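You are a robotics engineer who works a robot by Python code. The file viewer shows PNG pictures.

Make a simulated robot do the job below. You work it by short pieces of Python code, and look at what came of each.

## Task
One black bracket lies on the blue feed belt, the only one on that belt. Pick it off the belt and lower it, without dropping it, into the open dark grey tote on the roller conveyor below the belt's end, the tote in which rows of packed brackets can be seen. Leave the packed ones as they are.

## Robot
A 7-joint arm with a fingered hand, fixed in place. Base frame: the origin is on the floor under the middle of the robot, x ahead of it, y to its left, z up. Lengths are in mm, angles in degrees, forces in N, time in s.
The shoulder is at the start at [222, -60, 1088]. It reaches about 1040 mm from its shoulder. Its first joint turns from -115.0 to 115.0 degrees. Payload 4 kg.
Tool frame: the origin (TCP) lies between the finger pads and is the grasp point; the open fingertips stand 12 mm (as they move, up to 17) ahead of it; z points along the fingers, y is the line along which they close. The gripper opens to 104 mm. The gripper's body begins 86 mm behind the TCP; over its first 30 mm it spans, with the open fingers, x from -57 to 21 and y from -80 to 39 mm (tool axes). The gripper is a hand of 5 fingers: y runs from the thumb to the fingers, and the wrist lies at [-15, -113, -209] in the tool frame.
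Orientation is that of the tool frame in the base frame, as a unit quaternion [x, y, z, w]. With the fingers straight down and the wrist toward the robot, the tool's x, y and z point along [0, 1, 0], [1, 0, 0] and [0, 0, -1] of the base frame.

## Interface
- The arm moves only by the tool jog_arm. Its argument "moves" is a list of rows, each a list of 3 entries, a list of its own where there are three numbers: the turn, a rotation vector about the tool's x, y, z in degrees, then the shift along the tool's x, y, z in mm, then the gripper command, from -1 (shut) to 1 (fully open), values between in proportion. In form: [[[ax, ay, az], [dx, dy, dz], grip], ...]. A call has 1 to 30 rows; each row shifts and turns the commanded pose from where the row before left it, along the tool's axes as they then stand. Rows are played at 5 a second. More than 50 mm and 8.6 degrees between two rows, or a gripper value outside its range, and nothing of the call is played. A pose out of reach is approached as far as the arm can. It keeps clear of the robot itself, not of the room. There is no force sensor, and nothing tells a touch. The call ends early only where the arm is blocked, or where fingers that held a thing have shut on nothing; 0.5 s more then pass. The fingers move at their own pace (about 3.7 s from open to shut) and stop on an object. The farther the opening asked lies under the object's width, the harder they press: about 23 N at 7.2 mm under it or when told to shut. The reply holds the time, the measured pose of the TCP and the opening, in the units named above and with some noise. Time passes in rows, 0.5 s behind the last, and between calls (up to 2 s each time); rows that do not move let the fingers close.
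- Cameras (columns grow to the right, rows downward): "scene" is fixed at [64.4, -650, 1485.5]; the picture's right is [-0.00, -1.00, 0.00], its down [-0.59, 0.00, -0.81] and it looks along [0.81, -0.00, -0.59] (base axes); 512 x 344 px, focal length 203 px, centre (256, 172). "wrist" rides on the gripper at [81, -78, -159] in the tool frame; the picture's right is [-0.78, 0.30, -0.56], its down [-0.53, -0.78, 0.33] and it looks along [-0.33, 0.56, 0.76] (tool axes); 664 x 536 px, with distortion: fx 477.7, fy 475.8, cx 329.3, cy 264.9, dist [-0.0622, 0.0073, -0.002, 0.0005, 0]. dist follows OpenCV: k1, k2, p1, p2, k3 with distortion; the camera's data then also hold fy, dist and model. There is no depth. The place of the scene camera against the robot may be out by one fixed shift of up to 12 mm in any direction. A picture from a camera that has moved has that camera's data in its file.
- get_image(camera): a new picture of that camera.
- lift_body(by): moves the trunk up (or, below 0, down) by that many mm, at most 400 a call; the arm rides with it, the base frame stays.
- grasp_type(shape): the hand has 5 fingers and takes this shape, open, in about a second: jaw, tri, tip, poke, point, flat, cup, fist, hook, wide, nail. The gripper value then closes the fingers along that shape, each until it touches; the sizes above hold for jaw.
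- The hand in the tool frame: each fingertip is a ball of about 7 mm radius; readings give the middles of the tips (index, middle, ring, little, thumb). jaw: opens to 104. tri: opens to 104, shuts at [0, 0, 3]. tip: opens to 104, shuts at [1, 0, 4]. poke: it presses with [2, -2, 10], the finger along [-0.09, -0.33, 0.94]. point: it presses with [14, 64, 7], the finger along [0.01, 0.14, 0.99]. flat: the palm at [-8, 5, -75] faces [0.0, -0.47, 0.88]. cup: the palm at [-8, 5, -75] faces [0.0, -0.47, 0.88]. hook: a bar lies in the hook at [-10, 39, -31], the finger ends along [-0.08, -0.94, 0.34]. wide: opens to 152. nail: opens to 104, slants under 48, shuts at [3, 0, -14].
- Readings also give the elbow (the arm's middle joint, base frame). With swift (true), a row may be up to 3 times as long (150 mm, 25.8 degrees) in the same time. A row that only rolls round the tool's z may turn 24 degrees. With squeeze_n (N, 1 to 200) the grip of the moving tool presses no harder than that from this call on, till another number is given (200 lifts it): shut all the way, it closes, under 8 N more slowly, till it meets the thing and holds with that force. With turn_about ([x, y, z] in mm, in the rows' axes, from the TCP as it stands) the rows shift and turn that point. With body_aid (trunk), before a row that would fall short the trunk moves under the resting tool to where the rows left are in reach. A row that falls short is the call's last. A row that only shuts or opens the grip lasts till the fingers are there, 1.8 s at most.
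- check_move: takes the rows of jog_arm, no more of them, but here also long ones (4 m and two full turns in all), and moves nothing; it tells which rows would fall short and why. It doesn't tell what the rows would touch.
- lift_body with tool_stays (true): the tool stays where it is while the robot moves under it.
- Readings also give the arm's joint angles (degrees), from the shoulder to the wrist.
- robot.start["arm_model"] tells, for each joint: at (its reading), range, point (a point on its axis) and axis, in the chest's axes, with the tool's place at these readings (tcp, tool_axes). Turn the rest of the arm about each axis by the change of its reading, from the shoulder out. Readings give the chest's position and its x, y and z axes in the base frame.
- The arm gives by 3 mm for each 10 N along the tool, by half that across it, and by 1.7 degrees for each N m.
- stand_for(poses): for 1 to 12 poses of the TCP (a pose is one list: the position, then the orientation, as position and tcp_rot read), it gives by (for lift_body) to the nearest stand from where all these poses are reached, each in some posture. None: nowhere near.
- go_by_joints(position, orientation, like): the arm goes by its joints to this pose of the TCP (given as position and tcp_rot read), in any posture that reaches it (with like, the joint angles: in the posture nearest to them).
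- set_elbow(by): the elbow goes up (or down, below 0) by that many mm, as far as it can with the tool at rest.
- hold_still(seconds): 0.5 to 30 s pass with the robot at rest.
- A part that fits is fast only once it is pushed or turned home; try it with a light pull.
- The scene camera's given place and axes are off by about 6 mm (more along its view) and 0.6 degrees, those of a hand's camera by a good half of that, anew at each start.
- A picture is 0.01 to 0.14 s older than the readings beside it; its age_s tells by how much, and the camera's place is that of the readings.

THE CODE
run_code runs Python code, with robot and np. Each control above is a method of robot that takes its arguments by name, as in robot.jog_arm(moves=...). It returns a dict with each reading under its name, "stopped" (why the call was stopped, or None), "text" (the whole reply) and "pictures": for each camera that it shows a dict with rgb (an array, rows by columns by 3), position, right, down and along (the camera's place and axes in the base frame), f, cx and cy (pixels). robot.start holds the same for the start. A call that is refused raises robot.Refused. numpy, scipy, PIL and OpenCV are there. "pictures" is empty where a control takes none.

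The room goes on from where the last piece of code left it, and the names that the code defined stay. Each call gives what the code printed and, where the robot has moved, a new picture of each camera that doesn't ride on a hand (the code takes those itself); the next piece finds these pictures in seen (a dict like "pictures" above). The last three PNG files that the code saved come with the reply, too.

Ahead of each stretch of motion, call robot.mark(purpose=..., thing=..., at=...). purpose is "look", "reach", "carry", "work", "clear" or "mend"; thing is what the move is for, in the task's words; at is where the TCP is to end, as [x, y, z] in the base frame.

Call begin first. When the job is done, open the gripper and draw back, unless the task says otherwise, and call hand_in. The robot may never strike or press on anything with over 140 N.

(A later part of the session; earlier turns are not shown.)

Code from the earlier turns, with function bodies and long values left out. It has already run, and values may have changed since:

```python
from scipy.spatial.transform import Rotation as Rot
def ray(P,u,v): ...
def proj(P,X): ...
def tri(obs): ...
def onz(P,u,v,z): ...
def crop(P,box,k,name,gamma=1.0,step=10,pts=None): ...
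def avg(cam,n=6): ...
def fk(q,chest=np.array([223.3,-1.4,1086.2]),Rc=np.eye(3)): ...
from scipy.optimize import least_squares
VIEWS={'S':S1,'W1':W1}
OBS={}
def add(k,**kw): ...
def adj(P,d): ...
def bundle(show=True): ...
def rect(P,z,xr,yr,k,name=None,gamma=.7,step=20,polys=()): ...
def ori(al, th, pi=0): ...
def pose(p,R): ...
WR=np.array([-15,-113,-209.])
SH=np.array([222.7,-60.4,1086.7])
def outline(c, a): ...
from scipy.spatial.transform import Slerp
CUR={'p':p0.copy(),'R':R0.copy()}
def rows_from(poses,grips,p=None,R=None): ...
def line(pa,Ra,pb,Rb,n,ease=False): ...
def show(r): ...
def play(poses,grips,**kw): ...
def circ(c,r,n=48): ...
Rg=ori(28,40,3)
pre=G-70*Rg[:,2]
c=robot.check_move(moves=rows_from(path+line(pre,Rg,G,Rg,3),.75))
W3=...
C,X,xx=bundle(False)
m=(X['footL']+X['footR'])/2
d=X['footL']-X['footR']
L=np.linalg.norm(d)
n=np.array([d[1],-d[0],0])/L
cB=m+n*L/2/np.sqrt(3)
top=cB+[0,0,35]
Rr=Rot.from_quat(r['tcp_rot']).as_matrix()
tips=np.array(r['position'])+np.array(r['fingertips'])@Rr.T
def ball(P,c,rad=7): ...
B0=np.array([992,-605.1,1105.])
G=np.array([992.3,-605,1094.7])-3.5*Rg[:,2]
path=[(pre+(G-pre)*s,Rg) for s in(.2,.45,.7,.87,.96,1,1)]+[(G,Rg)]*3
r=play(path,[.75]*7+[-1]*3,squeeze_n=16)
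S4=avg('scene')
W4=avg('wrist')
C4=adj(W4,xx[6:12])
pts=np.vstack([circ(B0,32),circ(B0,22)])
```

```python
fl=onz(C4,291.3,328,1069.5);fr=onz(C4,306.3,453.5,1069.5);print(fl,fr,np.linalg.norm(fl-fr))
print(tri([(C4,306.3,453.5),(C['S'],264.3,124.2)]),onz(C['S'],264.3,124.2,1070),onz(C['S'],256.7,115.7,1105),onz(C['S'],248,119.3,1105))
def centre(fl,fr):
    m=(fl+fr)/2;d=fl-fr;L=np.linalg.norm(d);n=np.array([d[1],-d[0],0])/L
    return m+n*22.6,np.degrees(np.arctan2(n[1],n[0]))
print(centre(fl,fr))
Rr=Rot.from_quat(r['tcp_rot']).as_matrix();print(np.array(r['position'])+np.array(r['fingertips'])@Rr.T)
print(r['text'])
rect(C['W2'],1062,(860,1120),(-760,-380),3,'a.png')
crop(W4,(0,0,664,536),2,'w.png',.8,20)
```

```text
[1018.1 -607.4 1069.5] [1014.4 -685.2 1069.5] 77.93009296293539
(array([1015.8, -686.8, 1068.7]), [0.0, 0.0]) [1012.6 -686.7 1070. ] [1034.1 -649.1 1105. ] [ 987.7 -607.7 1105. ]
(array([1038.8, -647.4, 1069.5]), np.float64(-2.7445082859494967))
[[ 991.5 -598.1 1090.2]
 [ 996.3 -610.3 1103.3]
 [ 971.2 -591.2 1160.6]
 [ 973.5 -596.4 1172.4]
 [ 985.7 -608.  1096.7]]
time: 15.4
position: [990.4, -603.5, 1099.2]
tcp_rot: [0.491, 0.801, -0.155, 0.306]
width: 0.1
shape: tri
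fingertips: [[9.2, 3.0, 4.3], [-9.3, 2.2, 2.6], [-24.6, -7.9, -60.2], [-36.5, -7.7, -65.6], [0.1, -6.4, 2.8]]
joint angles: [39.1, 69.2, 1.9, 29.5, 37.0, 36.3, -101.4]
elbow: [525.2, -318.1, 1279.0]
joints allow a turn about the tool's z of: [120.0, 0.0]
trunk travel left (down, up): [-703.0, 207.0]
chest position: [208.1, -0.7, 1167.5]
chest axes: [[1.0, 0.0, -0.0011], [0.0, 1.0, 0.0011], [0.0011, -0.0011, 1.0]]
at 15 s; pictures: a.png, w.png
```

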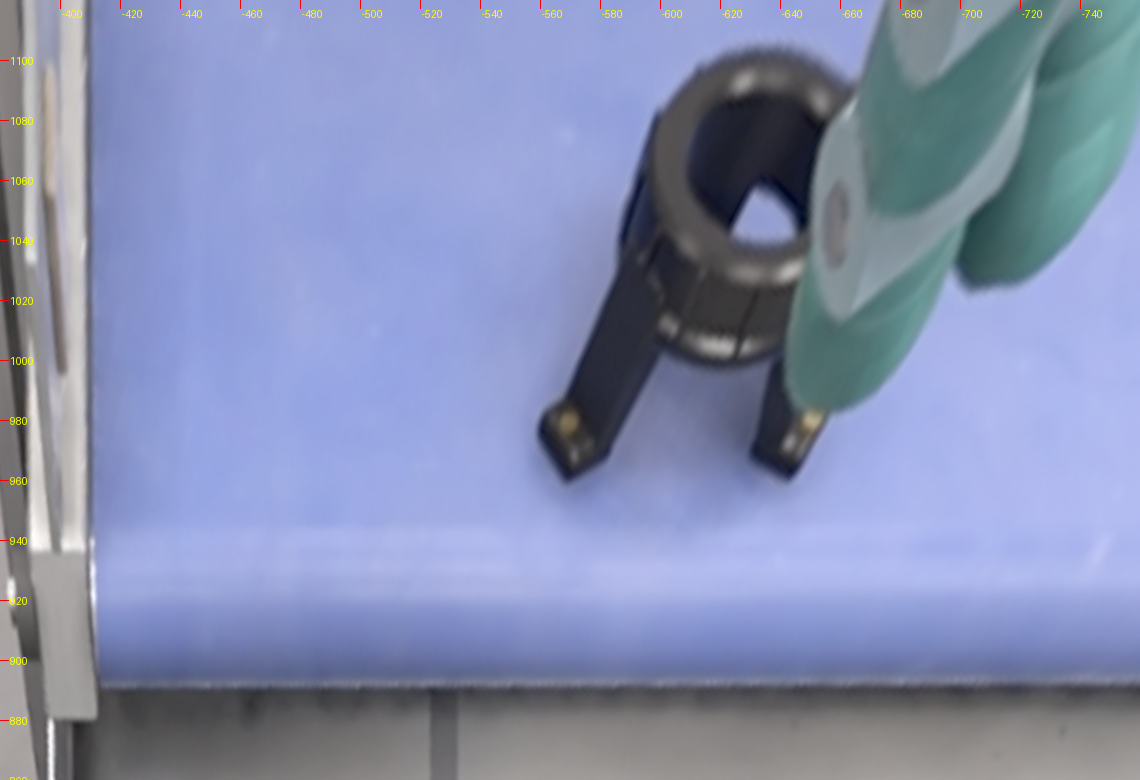

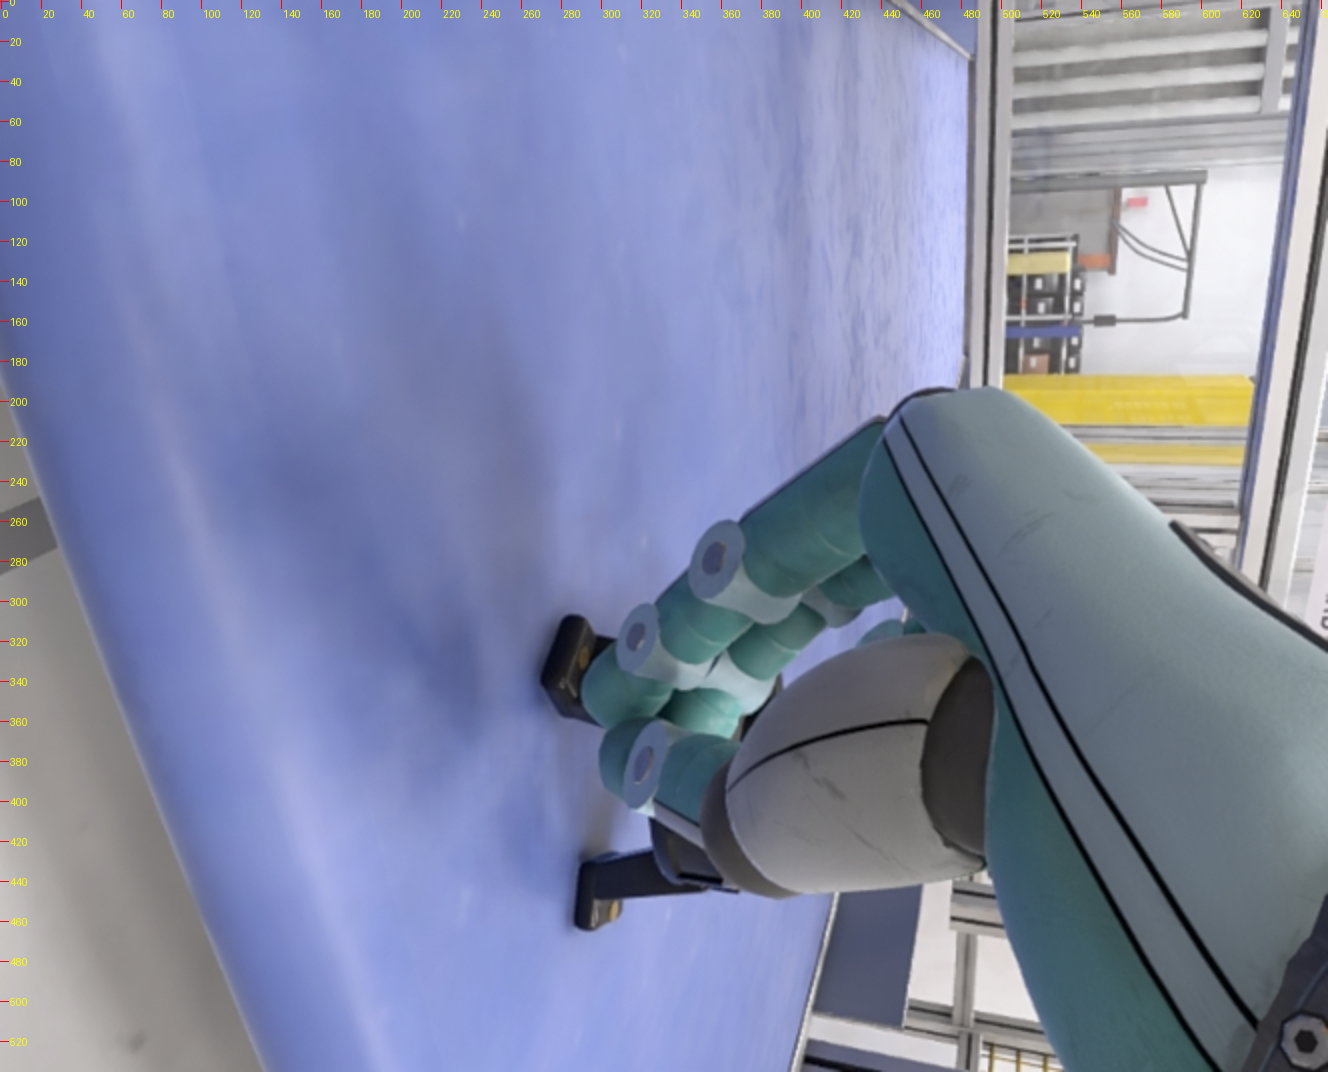

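```python
def ik_path(q,path,chest):
    out=[];q=np.array(q,float)
    for p,R in path:
        qp=q.copy()
        def f(x):
            a,b,_=fk(x,chest);return np.r_[a-p,5*np.degrees(Rot.from_matrix(b@R.T).as_rotvec()),0.05*(x-qp)]
        q=least_squares(f,q).x;out.append(q.copy())
    return np.array(out)
B1=np.array([1038.8,-647.4,1105.]);chest=np.array(r['chest position'])
def hdir(a): return np.array([np.cos(np.radians(a)),np.sin(np.radians(a)),0])
FM=np.array([0,25,4.])
for al,th,pi in[(-15,28,28),(-5,28,30),(0,30,30),(3,35,28)]:
    Ri=ori(al,th,pi);fm=B1-3*hdir(al)-2.7*hdir(al+90);fm[2]=1099.5
    I=fm-Ri@FM;H=I+[0,0,24]-4*hdir(al)
    Rf=ori(-5,12,7);F=np.array([989,-567,1097.5])-12*hdir(-5)-Rf@FM
    path=line(CUR['p'],CUR['R'],H,Ri,7)+line(H,Ri,I,Ri,2)+line(I,Ri,F,Rf,6)
    Q=ik_path(r['joint angles'],path,chest)
    print(al,th,pi,I,[round(np.linalg.norm(p+R@WR-chest-[0,-59,0])) for p,R in path]);print(Q[:,3:].T.round())
    print(robot.check_move(moves=rows_from(path,-.3))['text'])
```

```text
-15 28 28 [1012.8 -641.3 1090.9] [790, 786, 783, 782, 781, 782, 784, 785, 786, 780, 776, 774, 773, 773, 775]
[[ 33.  36.  38.  39.  39.  39.  37.  36.  36.  39.  42.  43.  44.  43.
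   43.]
 [ 39.  41.  43.  45.  47.  50.  53.  53.  53.  52.  51.  51.  49.  48.
   47.]
 [ 30.  24.  19.  14.  10.   8.   7.   7.   6.  10.  15.  21.  27.  33.
   39.]
 [-98. -95. -91. -86. -79. -71. -58. -58. -58. -61. -62. -61. -61. -60.
  -59.]]
every row is in reach
fingertips at the last pose, as now bent (base frame): [[956.0, -556.0, 1094.0], [953.0, -573.0, 1099.0], [935.0, -574.0, 1162.0], [933.0, -583.0, 1170.0], [946.0, -564.0, 1096.0]]
-5 28 30 [1012.4 -645.9 1090.1] [793, 790, 788, 786, 785, 785, 785, 786, 787, 781, 777, 775, 774, 774, 775]
[[ 31.  33.  34.  36.  36.  37.  37.  36.  35.  39.  41.  43.  43.  43.
   43.]
 [ 39.  41.  44.  46.  48.  50.  52.  52.  52.  51.  50.  48.  46.  44.
   42.]
 [ 32.  28.  23.  19.  15.  11.   7.   6.   5.  10.  16.  21.  26.  32.
   38.]
 [-99. -98. -96. -95. -94. -92. -90. -92. -93. -84. -76. -70. -65. -61.
  -57.]]
every row is in reach
fingertips at the last pose, as now bent (base frame): [[956.0, -556.0, 1094.0], [953.0, -573.0, 1099.0], [935.0, -574.0, 1162.0], [933.0, -583.0, 1170.0], [946.0, -564.0, 1096.0]]
0 30 30 [1012.4 -648.1 1090. ] [793, 791, 790, 789, 788, 787, 787, 788, 789, 783, 778, 776, 774, 774, 775]
[[  30.   32.   33.   34.   35.   35.   35.   35.   34.   38.   41.   42.
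    43.   43.   43.]
 [  39.   41.   44.   46.   48.   50.   52.   52.   52.   52.   50.   48.
    45.   43.   41.]
 [  33.   29.   25.   21.   17.   14.   10.    9.    9.   12.   17.   21.
    27.   32.   38.]
 [-100.  -99.  -98.  -98.  -98.  -98.  -98. -100. -101.  -90.  -81.  -73.
   -67.  -61.  -57.]]
every row is in reach
fingertips at the last pose, as now bent (base frame): [[956.0, -556.0, 1094.0], [953.0, -573.0, 1099.0], [935.0, -574.0, 1162.0], [933.0, -584.0, 1170.0], [946.0, -564.0, 1096.0]]
3 35 28 [1012.2 -649.2 1090.7] [793, 791, 789, 787, 786, 786, 786, 787, 788, 782, 777, 775, 774, 774, 775]
[[  31.   32.   34.   35.   36.   36.   36.   35.   35.   39.   41.   43.
    43.   43.   43.]
 [  39.   41.   43.   45.   47.   49.   51.   51.   50.   50.   49.   47.
    45.   43.   42.]
 [  32.   28.   24.   20.   16.   12.    8.    7.    7.   11.   15.   21.
    26.   32.   38.]
 [-100. -100. -100. -100. -101. -101. -102. -104. -105.  -94.  -83.  -75.
   -68.  -62.  -57.]]
every row is in reach
fingertips at the last pose, as now bent (base frame): [[956.0, -556.0, 1094.0], [953.0, -573.0, 1099.0], [935.0, -574.0, 1162.0], [933.0, -583.0, 1170.0], [946.0, -564.0, 1096.0]]
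at 15 s; pictures: scene
```

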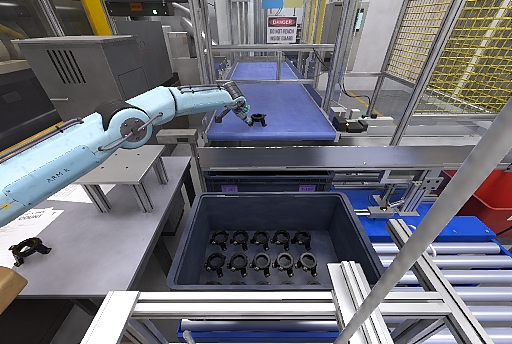

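```python
al=-5;Ri=ori(al,30,27);fm=B1-3*hdir(al)-2.7*hdir(al+90);fm[2]=1099.5
I=fm-Ri@FM;H=I+[0,0,24]-4*hdir(al)
def bez(P,t):
    P=[np.array(p,float) for p in P]
    while len(P)>1:P=[a*(1-t)+b*t for a,b in zip(P,P[1:])]
    return P[0]
sl=Slerp([0,1],Rot.from_matrix([CUR['R'],Ri]))
ts=np.arange(1,11)/10
path=[(bez([CUR['p'],CUR['p']+[-6,0,34],H+[-14,16,6],H],t),sl(t).as_matrix()) for t in ts]
GO=36/104*2-1
robot.mark(purpose='mend',thing='black bracket on the blue feed belt',at=I.tolist())
r=play(path,GO);r5=r
S5=avg('scene');W5=avg('wrist');C5=adj(W5,xx[6:12])
def tipsof(r): return np.array(r['position'])+np.array(r['fingertips'])@Rot.from_quat(r['tcp_rot']).as_matrix().T
print(tipsof(r))
def model(B,yaw): return np.vstack([circ(B,32),circ(B,22)]+[B+45.2*hdir(yaw+a)-[0,0,35.5] for a in(0,120,240)])
crop(W5,(150,200,430,520),4,'w.png',.7,10,proj(C5,model(B1,-2.7)));crop(S5,(205,85,275,145),14,'s.png',.7,5)
```

```text
{'stopped': None, 'time': 18.7, 'position': [1007.9, -645.3, 1117.7], 'tcp_rot': [0.732, 0.591, -0.036, 0.337], 'width': 35.3, 'shape': 'tri', 'fingertips': [[8.6, 24.3, 3.7], [-7.9, 24.6, 3.8], [-25.1, -7.2, -55.3], [-37.2, -8.2, -62.9], [-0.1, -25.4, 3.1]], 'joint angles': [37.1, 68.5, -1.3, 35.2, 49.2, 9.8, -78.9], 'elbow': [536.0, -308.9, 1286.3], "joints allow a turn about the tool's z of": [60.0, -10.0], 'trunk travel left (down, up)': [-703.0, 207.0], 'chest position': [208.2, -0.7, 1167.5]}
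err [-0.1  0.1  2.5] [-0.3  0.2  0.1]
[[1033.4 -641.9 1121.9]
 [1028.7 -655.8 1129.4]
 [ 974.9 -636.2 1168.4]
 [ 967.7 -642.3 1179.2]
 [ 986.3 -645.2 1103.9]]
at 19 s; pictures: scene, w.png, s.png
```

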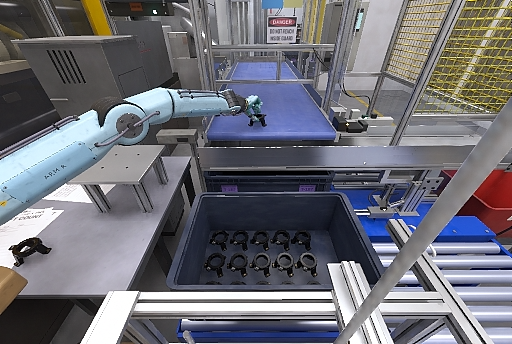

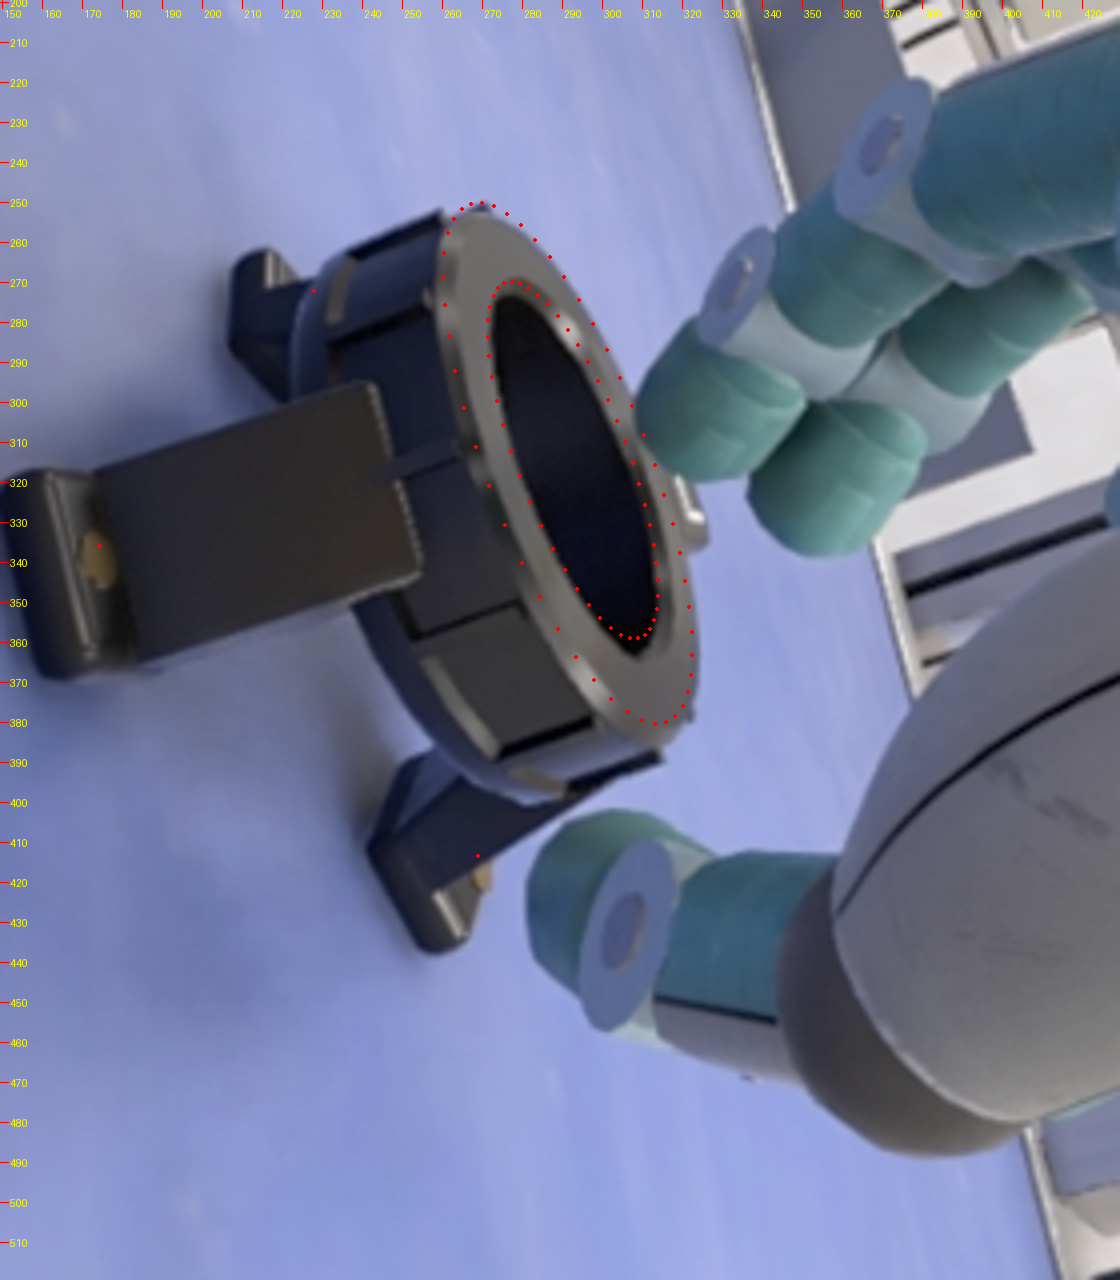

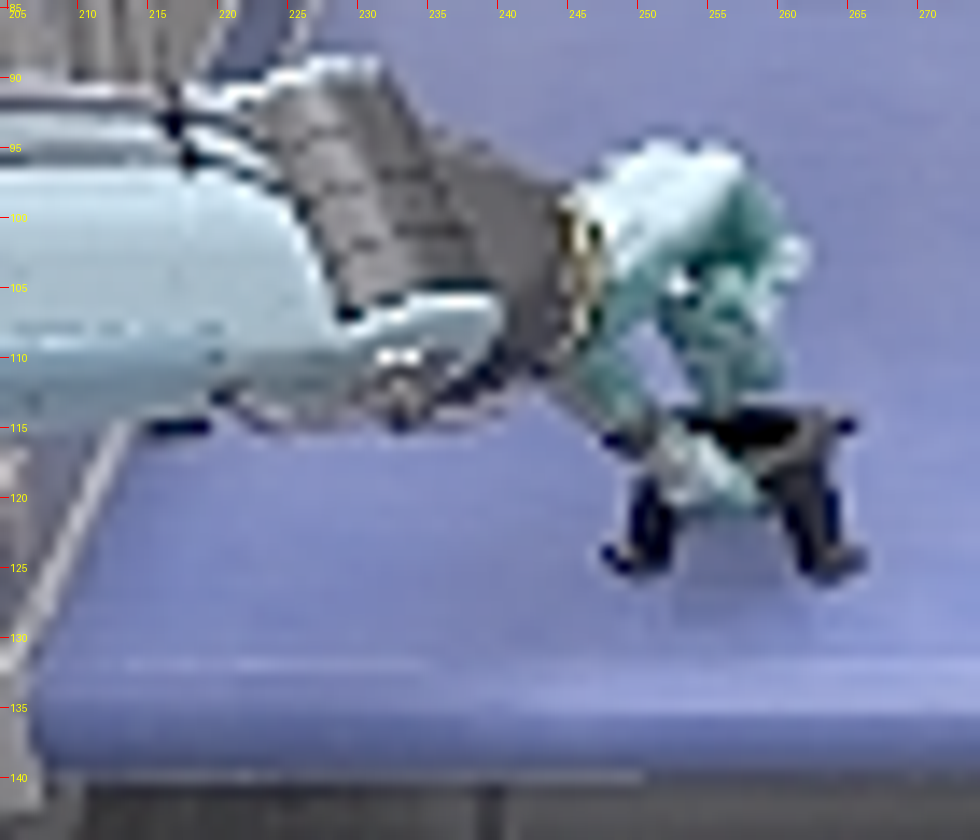

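```python
I2=I+[-1.5,0,-1.5]
Rf=ori(-4,12,7);F=np.array([989,-567,1096.5])-12*hdir(-4)-Rf@FM
robot.mark(purpose='mend',thing='black bracket on the blue feed belt',at=F.tolist())
r=play(line(H,Ri,I2,Ri,4),GO);print(tipsof(r))
W6=avg('wrist',3);crop(W6,(150,200,430,520),4,'a.png',.7,10,proj(adj(W6,xx[6:12]),model(B1-[2,0,0],-2.7)))
if r['position'][2]-I2[2]<3.6:
    r=play(line(I2,Ri,F,Rf,12,True),GO);print(tipsof(r))
    S7=avg('scene');W7=avg('wrist');C7=adj(W7,xx[6:12])
    crop(W7,(150,200,430,520),4,'w.png',.7,10,proj(C7,model(np.array([989,-567,1105]),-2.7)));crop(S7,(205,85,275,145),14,'s.png',.7,5)
```

```text
{'stopped': None, 'time': 19.9, 'position': [1010.8, -645.8, 1093.5], 'tcp_rot': [0.732, 0.591, -0.034, 0.338], 'width': 35.3, 'shape': 'tri', 'fingertips': [[8.6, 24.3, 3.7], [-7.9, 24.6, 3.8], [-25.1, -7.2, -55.3], [-37.2, -8.2, -62.9], [-0.1, -25.4, 3.1]], 'joint angles': [38.6, 70.2, 4.3, 35.6, 48.9, 7.0, -83.3], 'elbow': [531.2, -314.7, 1272.2], "joints allow a turn about the tool's z of": [60.0, -10.0], 'trunk travel left (down, up)': [-703.0, 207.0], 'chest position': [208.1, -0.7, 1167.5]}
err [ 0.3 -0.   3.8] [-0.2 -0.   0.1]
[[1036.2 -642.3 1097.8]
 [1031.6 -656.3 1105.3]
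 [ 977.6 -636.8 1144. ]
 [ 970.4 -642.9 1154.9]
 [ 989.3 -645.7 1079.6]]
at 20 s; pictures: scene, a.png
```

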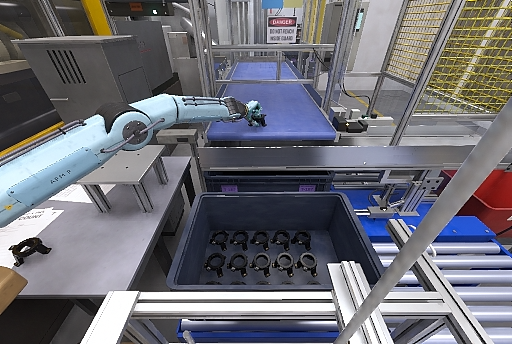

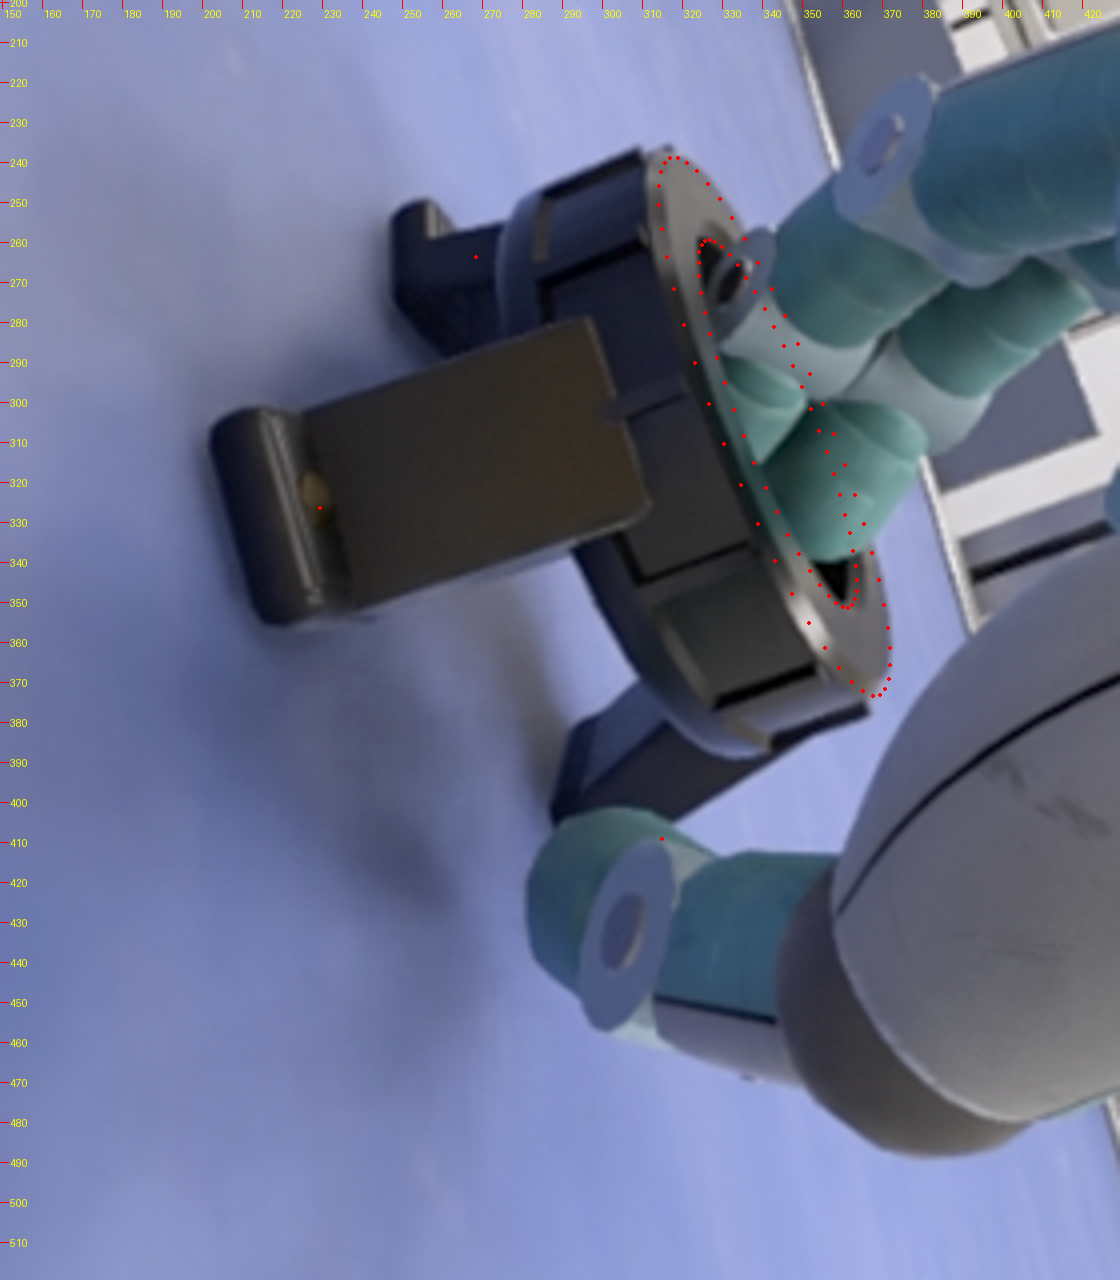

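```python
def sync():
    rs=[robot.get_image(camera='wrist') for i in range(3)]
    if 'position' in rs[0]:
        CUR['p']=np.mean([a['position'] for a in rs],0);CUR['R']=Rot.from_quat([a['tcp_rot'] for a in rs]).mean().as_matrix()
    else: CUR['p'],CUR['R']=np.array(r['position']),Rot.from_quat(r['tcp_rot']).as_matrix()
    print('sync',CUR['p'],'position' in rs[0])
sync()
f0=CUR['p']+CUR['R']@FM;f1=F+Rf@FM+[0,0,1]
sl=Slerp([0,1],Rot.from_matrix([CUR['R'],Rf]));path=[]
for i in range(1,15):
    s=i/14;s=.4*s+.6*(3*s*s-2*s**3)
    f=f0+(f1-f0)*s;f[2]=f0[2]+(f1[2]-f0[2])*min(1,i/4)
    R=sl(min(s,1)).as_matrix();path.append((f-R@FM,R))
r=play(path,GO);print(tipsof(r))
S7=avg('scene');W7=avg('wrist');C7=adj(W7,xx[6:12])
crop(W7,(150,200,430,520),4,'w.png',.7,10,proj(C7,model(np.array([989,-567,1105]),-2.7)));crop(S7,(205,85,275,145),14,'s.png',.7,5)
```

```text
sync [1010.8 -645.8 1093.5] False
{'stopped': None, 'time': 23.1, 'position': [952.3, -564.2, 1096.0], 'tcp_rot': [0.732, 0.671, -0.035, 0.118], 'width': 34.9, 'shape': 'tri', 'fingertips': [[8.1, 25.3, 3.7], [-7.9, 24.6, 3.8], [-25.1, -7.2, -55.3], [-37.2, -8.2, -62.9], [-0.1, -25.4, 3.1]], 'joint angles': [31.4, 61.3, -16.9, 43.4, 45.1, 38.0, -59.8], 'elbow': [534.2, -273.3, 1336.6], "joints allow a turn about the tool's z of": [90.0, -20.0], 'trunk travel left (down, up)': [-703.0, 207.0], 'chest position': [208.2, -0.6, 1167.1]}
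err [ 0.4 -0.6 -2.3] [-0.2 -0.2 -0.2]
[[ 978.5 -559.  1093.9]
 [ 976.3 -574.5 1097.1]
 [ 936.8 -576.  1154. ]
 [ 933.8 -586.  1163.8]
 [ 927.5 -563.1 1089.8]]
at 23 s; pictures: scene, w.png, s.png
```

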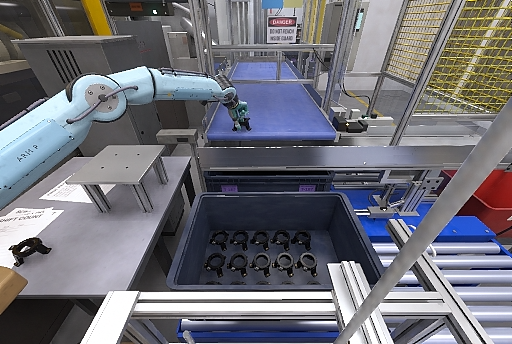

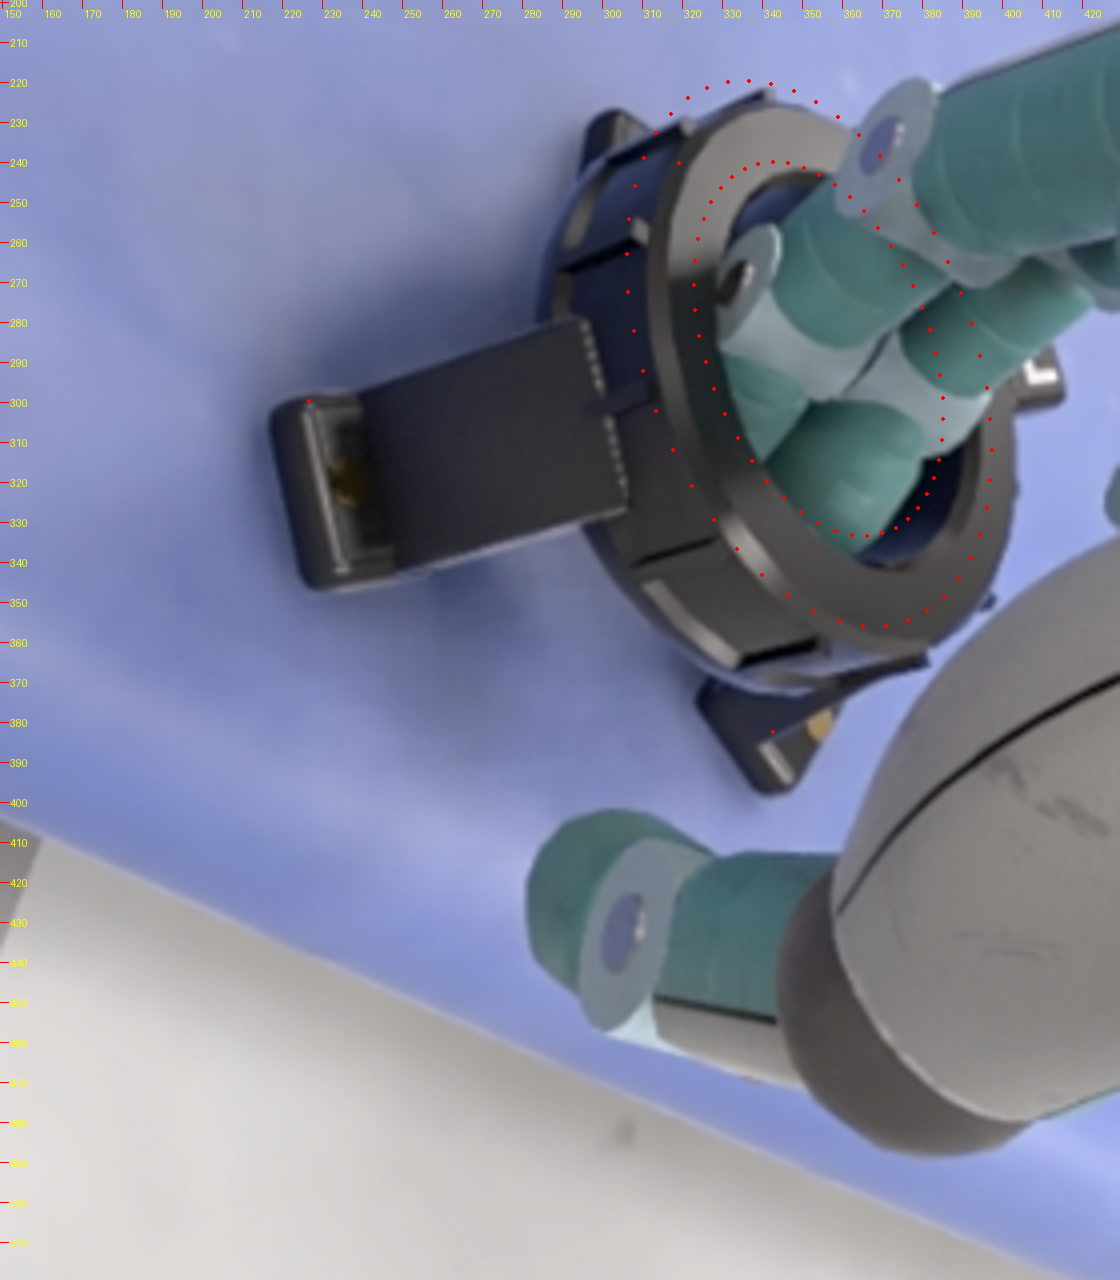

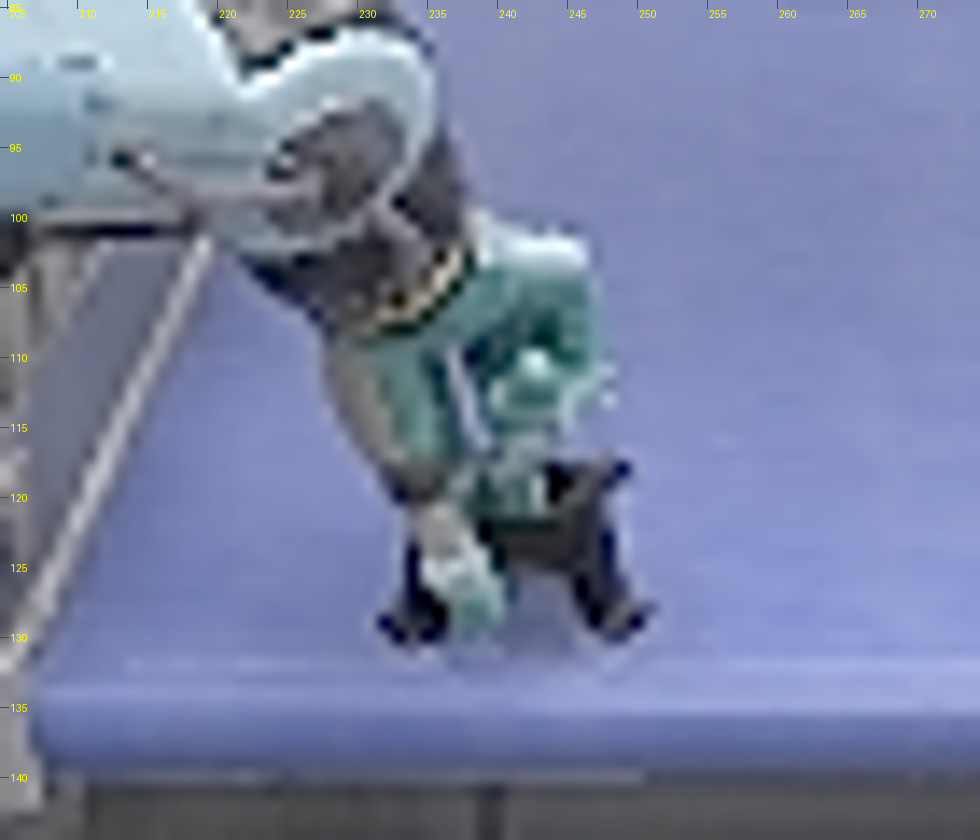

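```python
fl=onz(C7,236.5,320,1069.5);fr=onz(C7,354.7,379.3,1069.5);c,yaw=centre(fl,fr);print(c,yaw,np.linalg.norm(fl-fr))
B2=np.array([c[0],c[1],1105.])
al=-1;Rp=ori(al,12,6);Pp=B2-25.5*hdir(al);Pp[2]=1096.3;Pp-=3.5*Rp[:,2]
print(Pp,np.linalg.norm(Pp+Rp@WR-chest-[0,-59,0]))
assert np.linalg.norm(B2[:2]-[987,-572])<5
CUR['p']=np.array(r['position'])
robot.mark(purpose='reach',thing='black bracket on the blue feed belt',at=Pp.tolist())
gv=lambda w:w/104*2-1
r=play(line(CUR['p'],CUR['R'],Pp,Rp,3)+[(Pp,Rp)]*3,[gv(30),gv(24),gv(19),-1,-1,-1],squeeze_n=12);print(tipsof(r));r8=r
S8=avg('scene');W8=avg('wrist');C8=adj(W8,xx[6:12])
crop(W8,(170,200,450,480),4,'w.png',.7,10,proj(C8,model(B2,yaw)));crop(S8,(205,85,275,145),14,'s.png',.7,5)
```

```text
[ 988.7 -571.8 1069.5] 5.5638090637102335 79.55783496581348
[ 962.9 -570.6 1099.7] 795.1368996550692
{'stopped': None, 'time': 26.0, 'position': [962.2, -570.8, 1100.4], 'tcp_rot': [0.713, 0.692, -0.038, 0.11], 'width': 6.2, 'shape': 'tri', 'fingertips': [[8.5, 8.2, 3.6], [-8.2, 9.1, 4.1], [-23.2, -7.1, -62.6], [-35.9, -7.8, -68.1], [-0.2, -11.3, 3.0]], 'joint angles': [33.2, 66.9, -18.0, 30.5, 43.2, 46.1, -56.7], 'elbow': [540.5, -290.9, 1297.0], "joints allow a turn about the tool's z of": [80.0, 0.0], 'trunk travel left (down, up)': [-703.0, 207.0], 'chest position': [208.2, -0.6, 1167.1]}
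err [-0.7 -0.2  0.7] [ 0.   0.  -0.1]
[[ 971.  -563.4 1096. ]
 [ 971.3 -579.8 1099.1]
 [ 948.1 -580.2 1165.4]
 [ 946.3 -591.5 1173.2]
 [ 951.2 -571.4 1096.3]]
at 26 s; pictures: scene, w.png, s.png
```

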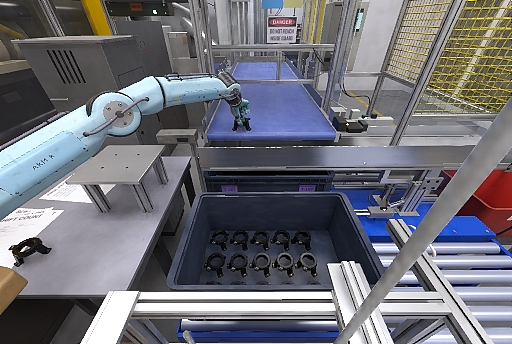

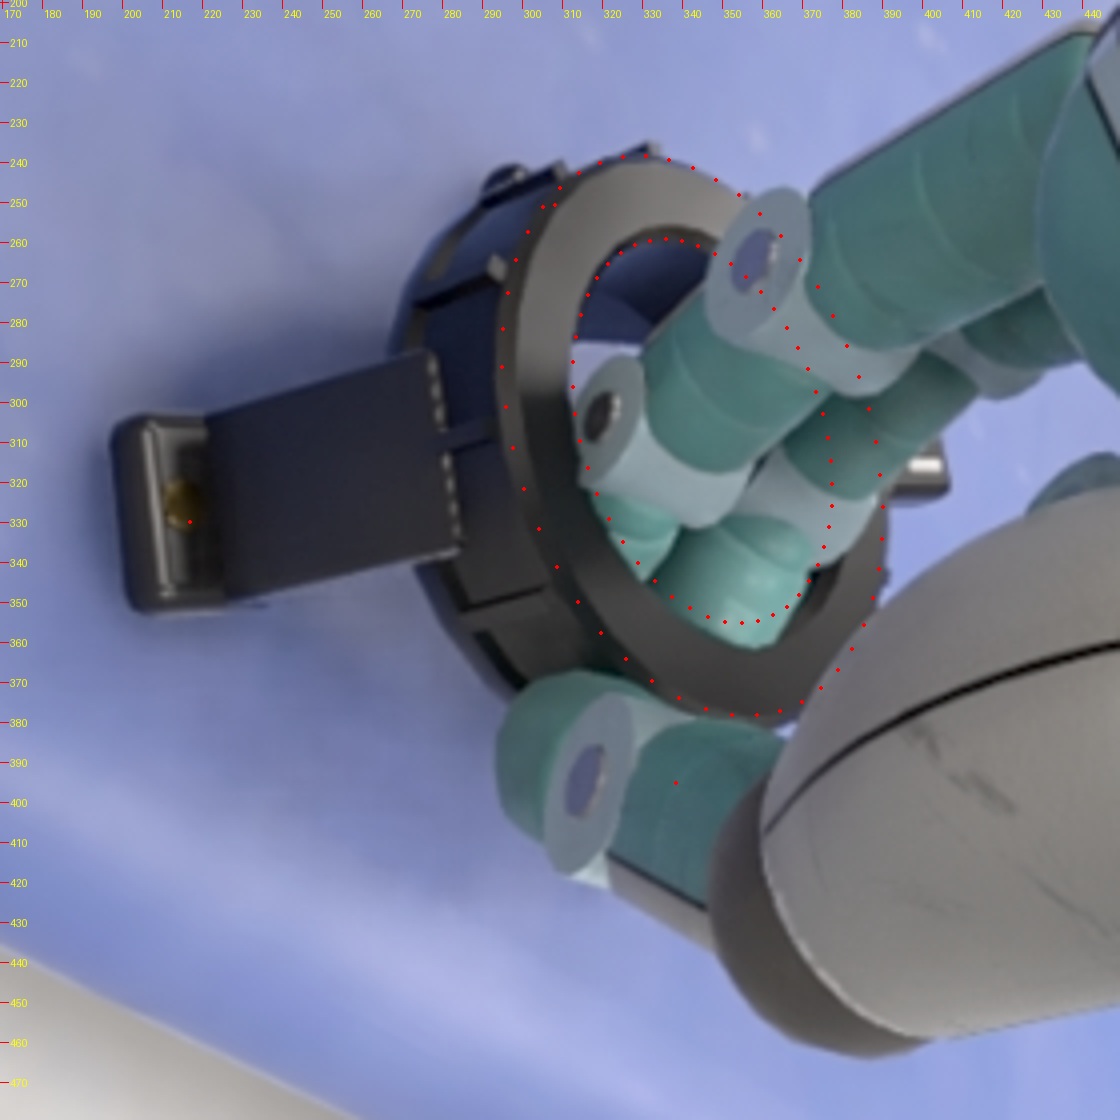

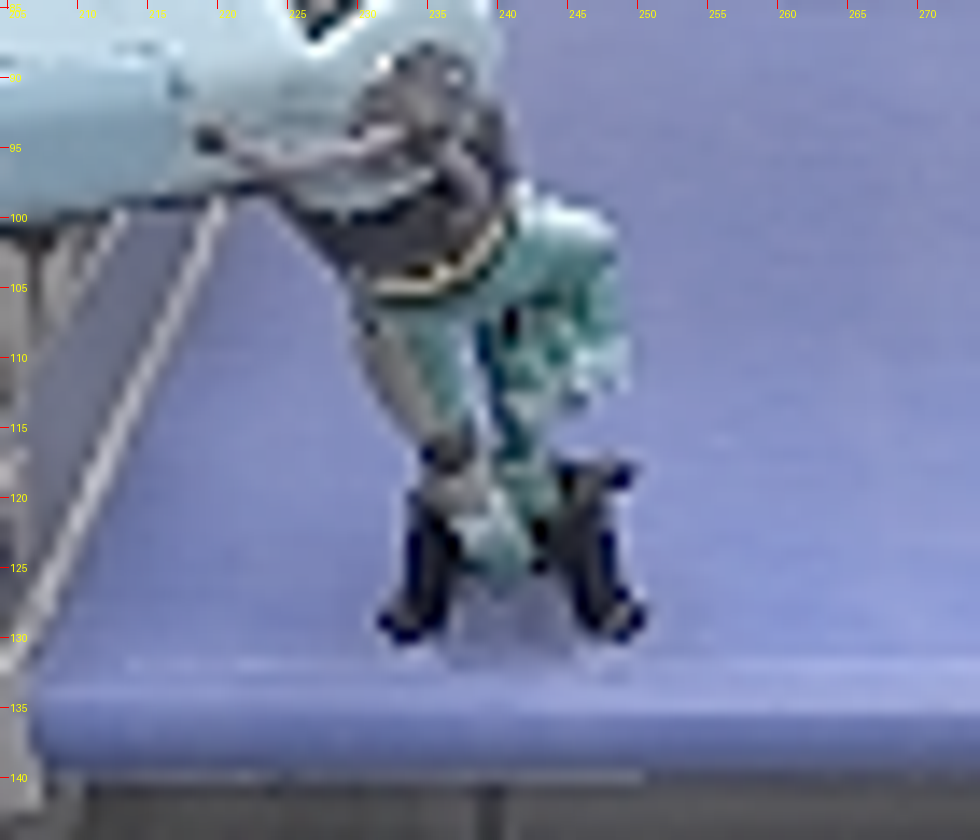

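```python
CUR['p']=np.array(r['position'])
robot.mark(purpose='carry',thing='black bracket',at=[437,-882,744])
L1=CUR['p']+[-14,8,28]
r=play([(CUR['p']+d,Rp) for d in([-1,.5,4],[-3,2,11],[-8,5,20],[-14,8,28])],-1);r9=r
S9=avg('scene');W9=avg('wrist');C9=adj(W9,xx[6:12])
crop(W9,(170,200,450,480),4,'w.png',.7,10,proj(C8,model(B2,yaw)));crop(S9,(205,85,275,145),14,'s.png',.7,5)
rect(C['W1'],714,(290,700),(-1000,-640),3,'b.png')
for k in('f1_4','f2_4','f2_5','g2_4','floorFR','rimFL','profC'):print(k,X[k])
print(tri([(C['S'],389,219),(C['W1'],501,464)]),onz(C['S'],174,284,916),onz(C['S'],338,194,916))
```

```text
{'stopped': None, 'time': 27.3, 'position': [948.2, -561.2, 1127.6], 'tcp_rot': [0.713, 0.691, -0.038, 0.11], 'width': 6.2, 'shape': 'tri', 'fingertips': [[8.5, 8.2, 3.6], [-8.2, 9.1, 4.1], [-25.3, -4.8, -64.7], [-36.7, -5.4, -71.0], [-0.2, -11.3, 3.0]], 'joint angles': [32.4, 61.0, -17.2, 38.5, 43.3, 44.6, -59.0], 'elbow': [530.6, -278.2, 1340.3], "joints allow a turn about the tool's z of": [90.0, -10.0], 'trunk travel left (down, up)': [-703.0, 207.0], 'chest position': [208.2, -0.6, 1167.1]}
err [ 0.   1.6 -0.8] [ 0.   0.  -0.2]
f1_4 [ 560.8 -768.2  714.1]
f2_4 [ 452.  -769.4  714.1]
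f2_5 [ 452.7 -859.3  714.1]
g2_4 [ 490.6 -703.6  713.9]
floorFR [ 660.  -965.6  706.2]
rimFL [ 669.9 -419.3  916.4]
profC [ 289.4 -785.4 1078.2]
(array([ 424.3, -997.2, 1054.4]), [1.3, 1.3]) [ 322.8 -428.4  916. ] [ 674.3 -977.7  916. ]
at 27 s; pictures: scene, w.png, s.png, b.png
```

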